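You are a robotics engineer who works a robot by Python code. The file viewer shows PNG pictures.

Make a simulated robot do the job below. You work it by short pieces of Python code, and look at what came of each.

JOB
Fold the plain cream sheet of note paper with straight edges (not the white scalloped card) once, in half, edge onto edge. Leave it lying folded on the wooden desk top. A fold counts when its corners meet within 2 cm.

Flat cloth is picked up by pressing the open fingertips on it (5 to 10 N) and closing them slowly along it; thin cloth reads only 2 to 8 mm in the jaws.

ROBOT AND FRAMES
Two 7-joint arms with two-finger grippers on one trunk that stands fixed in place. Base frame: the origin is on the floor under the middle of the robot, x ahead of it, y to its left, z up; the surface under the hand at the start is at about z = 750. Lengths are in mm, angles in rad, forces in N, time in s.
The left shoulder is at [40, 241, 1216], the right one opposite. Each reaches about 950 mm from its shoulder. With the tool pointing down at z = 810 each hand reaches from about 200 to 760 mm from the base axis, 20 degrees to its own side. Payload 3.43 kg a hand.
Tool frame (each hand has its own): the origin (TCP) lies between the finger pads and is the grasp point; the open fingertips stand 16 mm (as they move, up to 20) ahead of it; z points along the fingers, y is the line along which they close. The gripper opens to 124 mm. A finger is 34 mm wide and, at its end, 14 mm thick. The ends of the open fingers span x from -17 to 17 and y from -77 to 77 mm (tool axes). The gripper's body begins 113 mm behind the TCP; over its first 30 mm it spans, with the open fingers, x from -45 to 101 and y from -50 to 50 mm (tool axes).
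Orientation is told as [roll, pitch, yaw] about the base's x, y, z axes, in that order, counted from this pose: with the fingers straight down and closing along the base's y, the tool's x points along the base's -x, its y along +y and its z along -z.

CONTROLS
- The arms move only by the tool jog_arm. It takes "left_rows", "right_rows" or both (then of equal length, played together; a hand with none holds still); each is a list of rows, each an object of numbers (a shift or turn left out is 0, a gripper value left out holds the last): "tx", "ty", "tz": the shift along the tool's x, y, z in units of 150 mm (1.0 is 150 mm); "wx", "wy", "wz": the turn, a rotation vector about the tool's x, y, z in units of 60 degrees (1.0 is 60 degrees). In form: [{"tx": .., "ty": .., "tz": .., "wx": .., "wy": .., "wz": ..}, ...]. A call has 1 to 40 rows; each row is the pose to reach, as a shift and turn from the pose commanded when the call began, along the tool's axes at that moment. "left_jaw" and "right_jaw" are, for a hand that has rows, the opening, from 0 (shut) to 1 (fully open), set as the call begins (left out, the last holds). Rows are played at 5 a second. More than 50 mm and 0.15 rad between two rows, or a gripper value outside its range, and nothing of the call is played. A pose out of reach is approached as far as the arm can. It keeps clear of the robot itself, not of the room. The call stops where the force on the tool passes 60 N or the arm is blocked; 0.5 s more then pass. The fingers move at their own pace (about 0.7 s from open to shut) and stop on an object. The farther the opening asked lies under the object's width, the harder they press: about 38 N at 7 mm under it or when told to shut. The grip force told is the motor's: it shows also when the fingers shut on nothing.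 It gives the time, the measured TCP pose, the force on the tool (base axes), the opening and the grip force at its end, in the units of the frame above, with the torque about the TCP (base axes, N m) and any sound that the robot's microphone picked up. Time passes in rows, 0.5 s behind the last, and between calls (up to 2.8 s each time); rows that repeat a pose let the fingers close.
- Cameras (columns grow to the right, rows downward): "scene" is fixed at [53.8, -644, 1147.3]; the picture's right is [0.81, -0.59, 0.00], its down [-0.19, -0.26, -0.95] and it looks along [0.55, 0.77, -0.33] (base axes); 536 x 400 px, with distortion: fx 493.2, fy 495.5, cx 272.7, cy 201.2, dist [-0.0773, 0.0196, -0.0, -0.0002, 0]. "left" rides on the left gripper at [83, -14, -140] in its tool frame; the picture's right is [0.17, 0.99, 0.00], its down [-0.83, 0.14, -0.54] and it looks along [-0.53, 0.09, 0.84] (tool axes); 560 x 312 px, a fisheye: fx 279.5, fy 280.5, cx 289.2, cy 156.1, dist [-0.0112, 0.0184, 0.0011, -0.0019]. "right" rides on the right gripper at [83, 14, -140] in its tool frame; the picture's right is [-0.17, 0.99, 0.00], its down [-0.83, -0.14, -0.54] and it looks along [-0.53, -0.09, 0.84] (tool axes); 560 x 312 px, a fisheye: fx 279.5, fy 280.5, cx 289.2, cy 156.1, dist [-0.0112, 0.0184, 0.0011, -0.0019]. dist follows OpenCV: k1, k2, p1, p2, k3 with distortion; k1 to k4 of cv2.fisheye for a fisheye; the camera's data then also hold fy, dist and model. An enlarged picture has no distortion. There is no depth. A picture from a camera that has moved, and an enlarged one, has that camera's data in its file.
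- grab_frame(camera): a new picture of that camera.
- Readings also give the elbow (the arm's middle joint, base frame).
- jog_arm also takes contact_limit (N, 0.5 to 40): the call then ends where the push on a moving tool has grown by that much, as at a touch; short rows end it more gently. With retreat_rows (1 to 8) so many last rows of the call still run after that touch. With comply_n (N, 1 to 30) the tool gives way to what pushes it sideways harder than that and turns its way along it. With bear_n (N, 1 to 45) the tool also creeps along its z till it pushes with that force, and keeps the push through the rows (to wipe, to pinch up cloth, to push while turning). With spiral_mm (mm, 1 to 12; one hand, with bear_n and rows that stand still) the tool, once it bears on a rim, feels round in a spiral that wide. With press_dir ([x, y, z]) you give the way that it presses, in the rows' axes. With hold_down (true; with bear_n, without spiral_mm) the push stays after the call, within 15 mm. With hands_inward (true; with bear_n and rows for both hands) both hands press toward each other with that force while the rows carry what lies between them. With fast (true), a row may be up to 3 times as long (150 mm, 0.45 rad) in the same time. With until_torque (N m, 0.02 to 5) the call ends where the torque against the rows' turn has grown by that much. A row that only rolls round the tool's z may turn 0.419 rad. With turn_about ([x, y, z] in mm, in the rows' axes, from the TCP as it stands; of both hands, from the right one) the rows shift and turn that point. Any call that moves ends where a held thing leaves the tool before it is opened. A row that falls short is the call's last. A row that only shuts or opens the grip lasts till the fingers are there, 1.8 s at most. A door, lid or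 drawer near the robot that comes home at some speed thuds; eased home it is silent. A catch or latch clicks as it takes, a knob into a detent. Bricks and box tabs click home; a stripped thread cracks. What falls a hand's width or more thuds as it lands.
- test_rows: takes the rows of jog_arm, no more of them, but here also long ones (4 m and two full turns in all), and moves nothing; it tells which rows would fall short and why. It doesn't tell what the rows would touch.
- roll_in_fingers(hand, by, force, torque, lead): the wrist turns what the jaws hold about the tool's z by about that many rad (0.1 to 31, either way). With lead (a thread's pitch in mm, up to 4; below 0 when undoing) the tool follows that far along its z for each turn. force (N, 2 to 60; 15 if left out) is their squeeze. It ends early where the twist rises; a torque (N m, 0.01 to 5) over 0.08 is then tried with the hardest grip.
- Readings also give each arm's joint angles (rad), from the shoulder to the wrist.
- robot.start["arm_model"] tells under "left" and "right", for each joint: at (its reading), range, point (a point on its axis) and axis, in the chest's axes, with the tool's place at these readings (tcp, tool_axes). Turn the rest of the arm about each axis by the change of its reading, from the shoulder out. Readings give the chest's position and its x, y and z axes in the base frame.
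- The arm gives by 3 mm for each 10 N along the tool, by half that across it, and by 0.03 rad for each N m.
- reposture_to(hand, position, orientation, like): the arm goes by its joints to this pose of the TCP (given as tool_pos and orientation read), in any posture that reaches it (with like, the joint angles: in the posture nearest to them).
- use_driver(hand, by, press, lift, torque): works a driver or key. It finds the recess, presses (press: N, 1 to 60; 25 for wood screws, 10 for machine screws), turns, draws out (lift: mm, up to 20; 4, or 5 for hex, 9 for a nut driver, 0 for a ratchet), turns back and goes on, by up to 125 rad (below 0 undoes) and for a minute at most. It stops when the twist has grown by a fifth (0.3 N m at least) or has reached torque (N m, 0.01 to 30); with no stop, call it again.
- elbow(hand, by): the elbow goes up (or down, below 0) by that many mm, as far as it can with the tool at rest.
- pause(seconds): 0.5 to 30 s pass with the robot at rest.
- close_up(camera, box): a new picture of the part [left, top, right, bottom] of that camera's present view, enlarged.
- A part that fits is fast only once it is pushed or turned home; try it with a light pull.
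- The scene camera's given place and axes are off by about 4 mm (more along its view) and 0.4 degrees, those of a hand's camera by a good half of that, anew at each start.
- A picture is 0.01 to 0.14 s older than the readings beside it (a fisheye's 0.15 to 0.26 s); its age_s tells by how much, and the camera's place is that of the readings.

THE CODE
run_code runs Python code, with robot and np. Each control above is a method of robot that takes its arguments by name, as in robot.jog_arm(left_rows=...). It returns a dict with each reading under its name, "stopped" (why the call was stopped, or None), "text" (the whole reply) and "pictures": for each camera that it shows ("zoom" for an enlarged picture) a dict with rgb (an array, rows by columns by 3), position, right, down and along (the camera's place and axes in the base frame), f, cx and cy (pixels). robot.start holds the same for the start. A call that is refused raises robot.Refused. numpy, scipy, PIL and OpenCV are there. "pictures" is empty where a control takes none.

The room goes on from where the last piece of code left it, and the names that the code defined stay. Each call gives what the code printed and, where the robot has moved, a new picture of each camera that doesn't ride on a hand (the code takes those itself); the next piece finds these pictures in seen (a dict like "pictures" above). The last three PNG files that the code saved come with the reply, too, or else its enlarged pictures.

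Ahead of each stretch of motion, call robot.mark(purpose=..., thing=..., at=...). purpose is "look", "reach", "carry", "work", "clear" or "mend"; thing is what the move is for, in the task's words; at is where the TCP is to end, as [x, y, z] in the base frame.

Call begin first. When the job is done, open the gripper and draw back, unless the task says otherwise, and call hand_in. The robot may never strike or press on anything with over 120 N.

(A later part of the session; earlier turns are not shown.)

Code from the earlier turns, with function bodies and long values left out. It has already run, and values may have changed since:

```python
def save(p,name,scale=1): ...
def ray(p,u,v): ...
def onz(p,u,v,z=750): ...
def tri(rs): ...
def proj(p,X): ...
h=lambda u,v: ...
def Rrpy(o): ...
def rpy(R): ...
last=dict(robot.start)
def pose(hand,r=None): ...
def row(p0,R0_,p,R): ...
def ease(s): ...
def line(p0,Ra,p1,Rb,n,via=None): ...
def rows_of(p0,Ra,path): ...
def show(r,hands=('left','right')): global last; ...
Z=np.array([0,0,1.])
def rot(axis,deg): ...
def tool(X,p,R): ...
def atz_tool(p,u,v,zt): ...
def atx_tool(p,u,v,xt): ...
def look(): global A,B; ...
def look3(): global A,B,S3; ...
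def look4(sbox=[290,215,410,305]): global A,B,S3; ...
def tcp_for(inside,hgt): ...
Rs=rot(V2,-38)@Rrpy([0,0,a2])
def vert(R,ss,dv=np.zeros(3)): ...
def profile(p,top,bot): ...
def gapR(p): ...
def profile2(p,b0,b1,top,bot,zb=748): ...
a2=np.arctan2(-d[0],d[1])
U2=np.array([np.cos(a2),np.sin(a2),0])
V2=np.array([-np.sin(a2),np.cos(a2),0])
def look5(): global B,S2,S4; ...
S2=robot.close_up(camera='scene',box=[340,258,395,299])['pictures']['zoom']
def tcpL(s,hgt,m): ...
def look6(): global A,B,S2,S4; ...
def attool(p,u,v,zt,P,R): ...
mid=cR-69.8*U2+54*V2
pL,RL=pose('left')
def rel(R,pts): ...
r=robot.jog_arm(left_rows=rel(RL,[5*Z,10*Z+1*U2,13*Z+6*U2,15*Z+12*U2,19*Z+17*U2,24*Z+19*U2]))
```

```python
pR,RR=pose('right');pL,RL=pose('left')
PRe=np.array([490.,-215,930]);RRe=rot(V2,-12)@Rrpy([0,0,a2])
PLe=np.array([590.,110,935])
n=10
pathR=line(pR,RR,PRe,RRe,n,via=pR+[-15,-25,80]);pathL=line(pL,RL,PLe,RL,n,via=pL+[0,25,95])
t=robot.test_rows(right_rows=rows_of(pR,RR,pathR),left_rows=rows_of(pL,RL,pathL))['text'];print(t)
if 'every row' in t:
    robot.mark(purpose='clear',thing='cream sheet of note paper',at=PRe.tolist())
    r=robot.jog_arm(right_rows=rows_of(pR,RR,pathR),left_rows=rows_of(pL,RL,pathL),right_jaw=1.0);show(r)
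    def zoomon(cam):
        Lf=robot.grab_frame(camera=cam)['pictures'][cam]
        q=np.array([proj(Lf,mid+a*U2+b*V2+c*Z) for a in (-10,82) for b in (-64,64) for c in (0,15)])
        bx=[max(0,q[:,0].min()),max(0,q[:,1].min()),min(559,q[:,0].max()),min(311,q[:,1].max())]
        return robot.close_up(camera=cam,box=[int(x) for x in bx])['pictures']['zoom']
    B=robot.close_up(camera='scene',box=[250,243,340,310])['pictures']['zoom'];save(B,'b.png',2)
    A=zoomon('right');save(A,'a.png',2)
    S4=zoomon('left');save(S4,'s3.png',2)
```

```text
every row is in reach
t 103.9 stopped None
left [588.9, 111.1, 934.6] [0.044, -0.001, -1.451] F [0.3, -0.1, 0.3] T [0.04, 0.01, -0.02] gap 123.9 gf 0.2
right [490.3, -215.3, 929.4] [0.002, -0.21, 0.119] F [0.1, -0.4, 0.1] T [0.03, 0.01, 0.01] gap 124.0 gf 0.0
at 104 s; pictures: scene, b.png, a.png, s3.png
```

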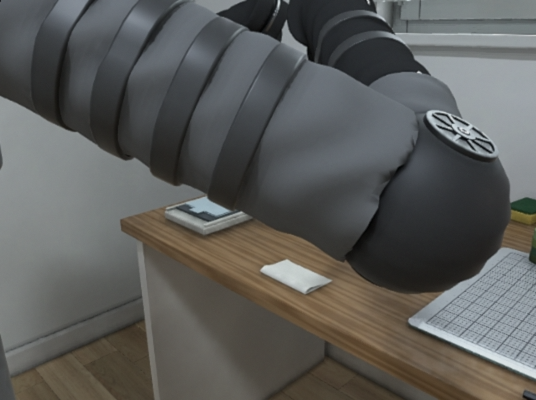

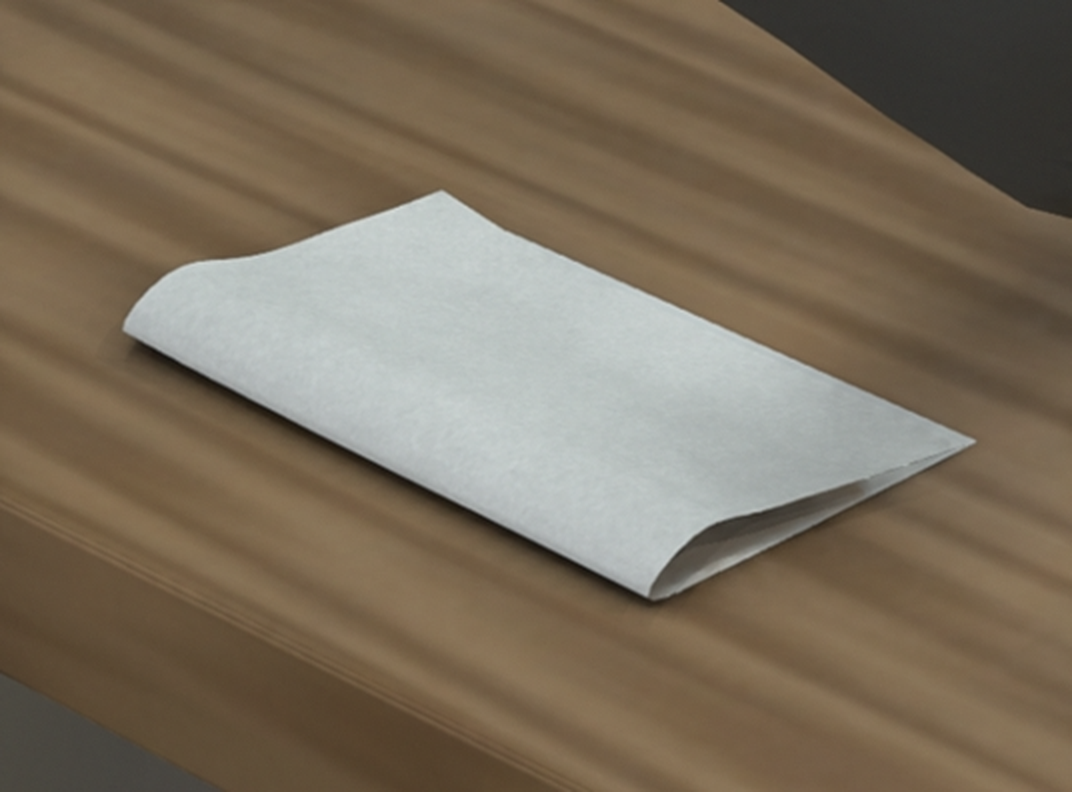

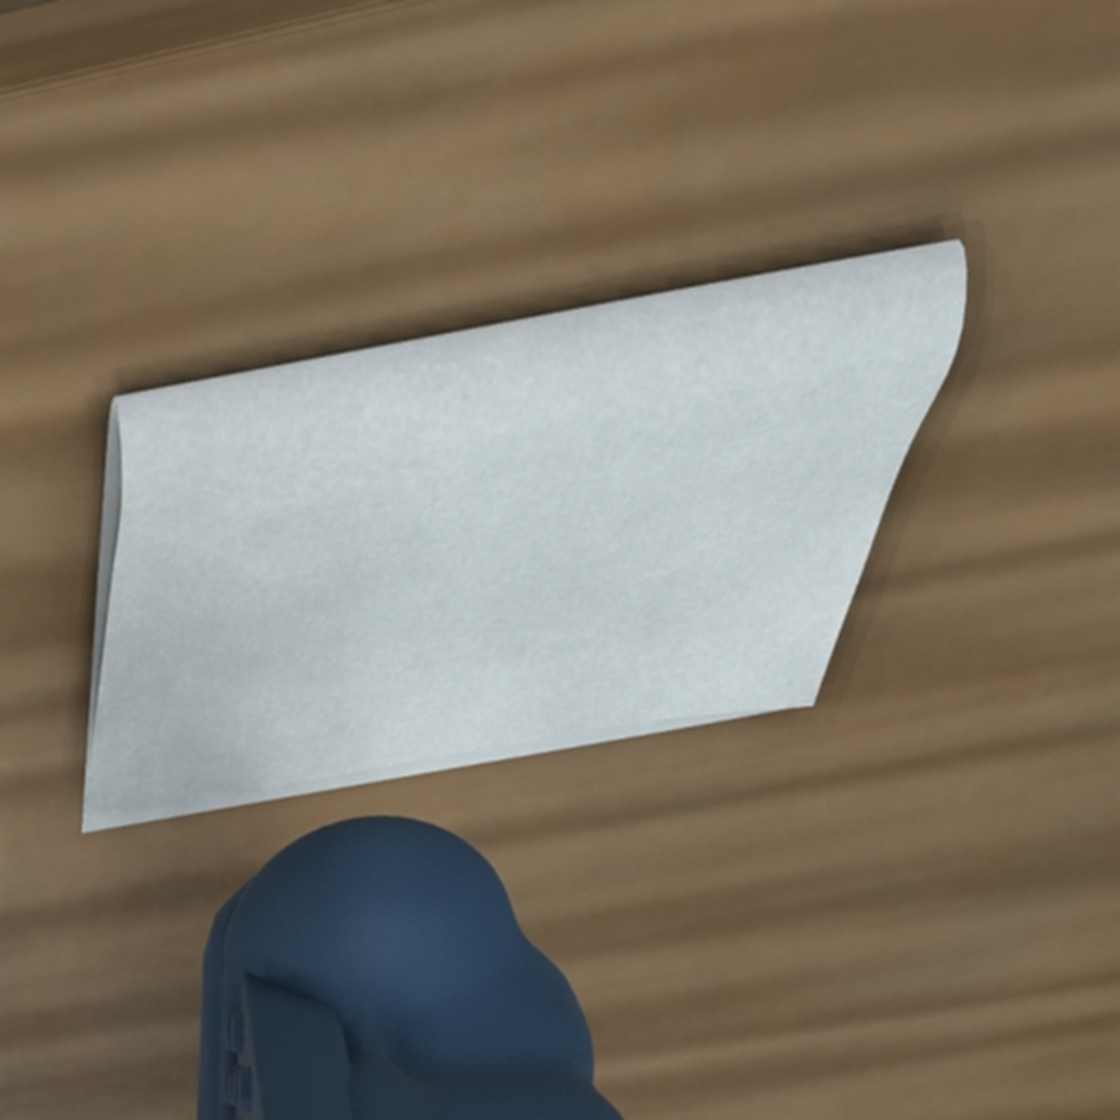

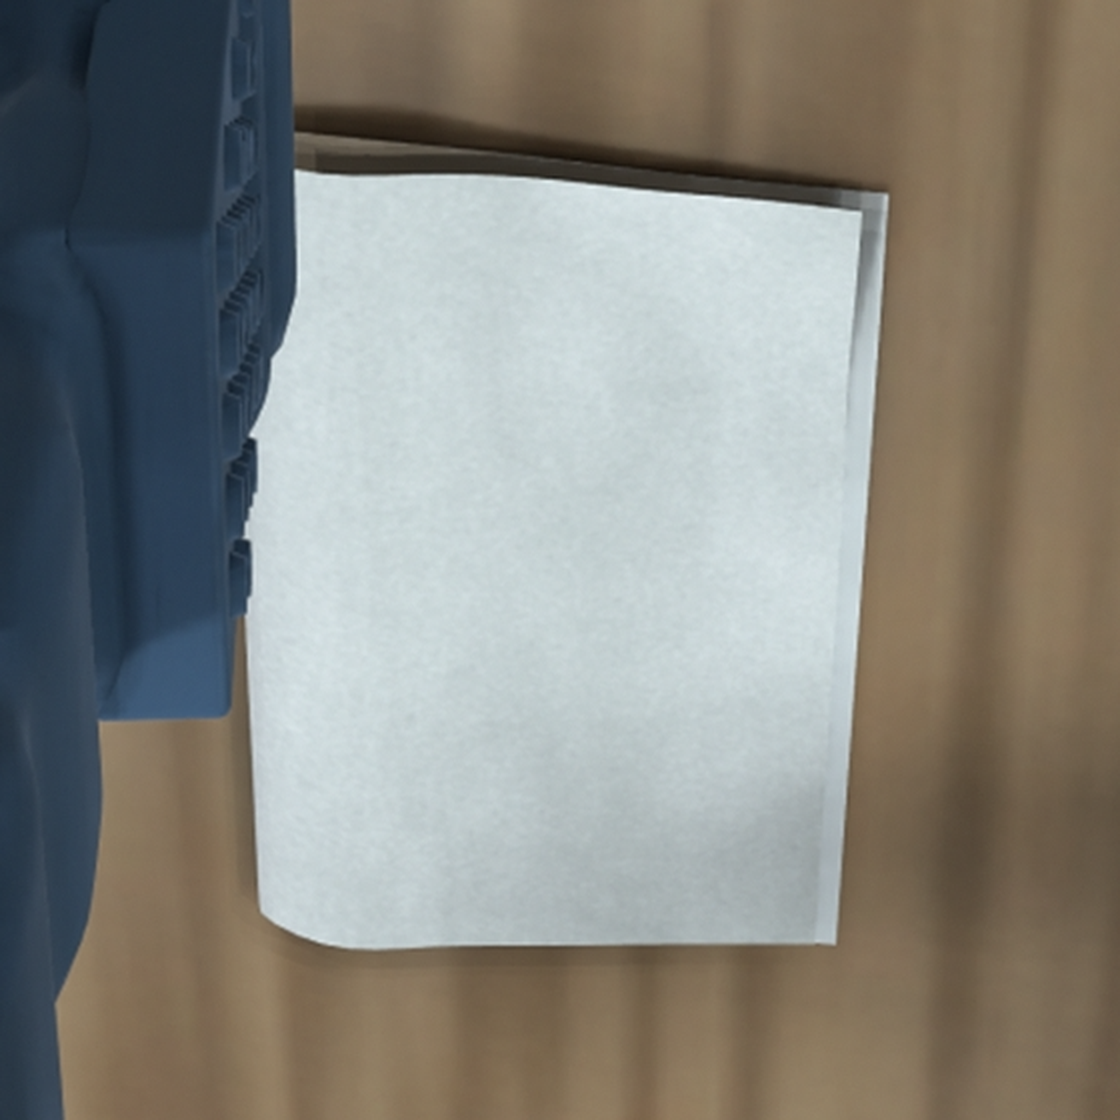

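```python
tL,e1=tri([ray(S4,*h(861,212)),ray(A,*h(815,705)),ray(B,*h(442,190))]);bL=onz(S4,*h(889,193),748)
tR,e2=tri([ray(S4,*h(814,943)),ray(B,*h(957,444))]);bR,e3=tri([ray(S4,*h(837,944)),ray(B,*h(976,441))])
print('left',tL.round(1),bL.round(1),np.linalg.norm(tL-bL).round(1),np.round(e1,1))
print('right',tR.round(1),bR.round(1),np.linalg.norm(tR-bR).round(1),np.round(e2,1))
profile(B,[(648,592),(660,566),(690,538),(715,522),(790,502),(880,473),(957,444)],[(648,594),(655,602),(740,560),(976,441)])
LF=robot.grab_frame(camera='left')['pictures']['left'];save(LF,'a.png',2)
RF=robot.grab_frame(camera='right')['pictures']['right'];save(RF,'b.png',2)
print(last['right_elbow'],last['left_elbow'])
```

```text
left [556.6   6.8 751.2] [559.5   7.7 748. ] 4.4 [0.6 1.5 1. ]
right [570.3 -99.  748.4] [573.4 -99.2 747.8] 3.1 [0.3 0.3]
top [[-68.1, 1.6], [-65.8, 4.8], [-60.0, 6.9], [-55.0, 7.5], [-39.7, 4.9], [-20.8, 2.5], [-4.2, 1.0]] slopes [ 54.  20.   7. -10.  -7.  -5.]
bot [[-68.1, 1.3], [-66.7, -0.5], [-49.7, -0.5], [0.0, 0.0]] slopes [-51.   0.   1.]
[266.8, -485.3, 1063.0] [364.2, 346.6, 1077.1]
at 104 s; pictures: a.png, b.png
```

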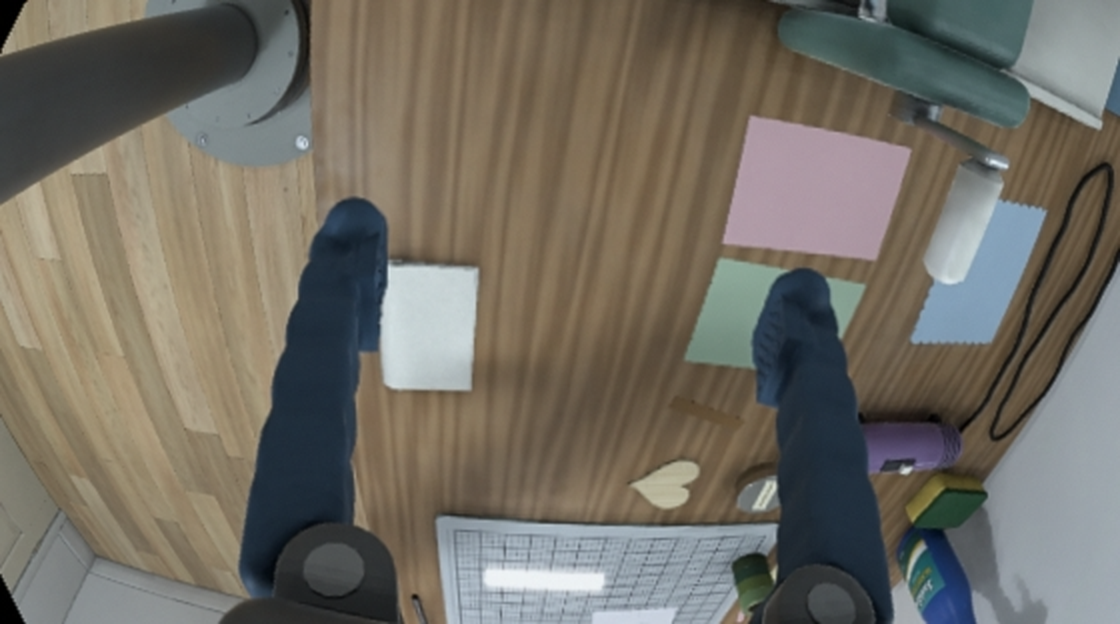

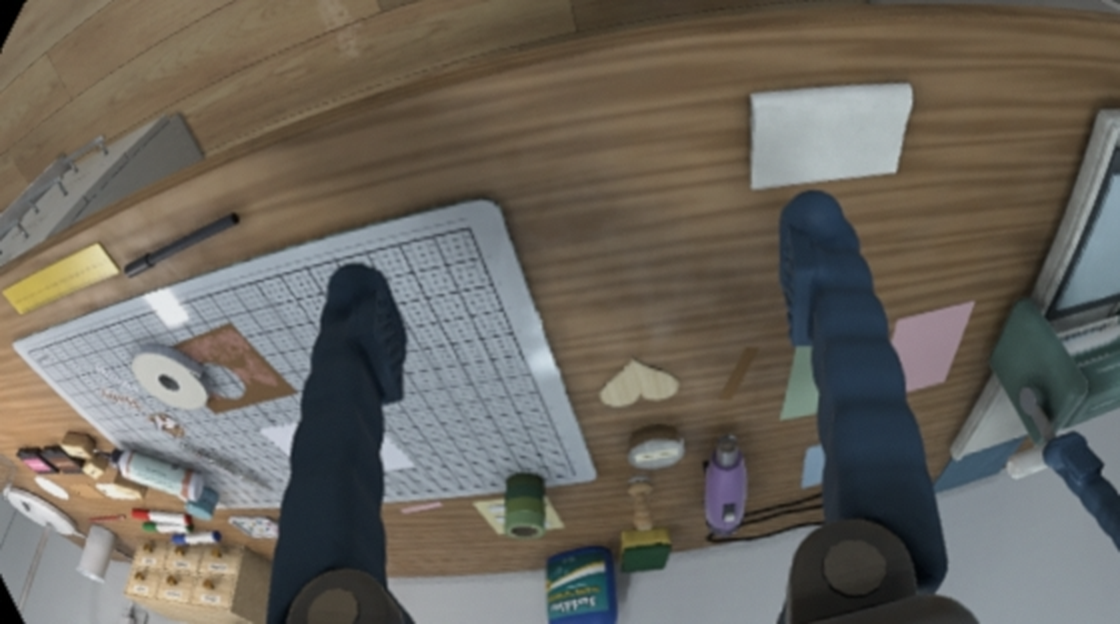

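Request:
hand_in()

```text
Handed in.
```

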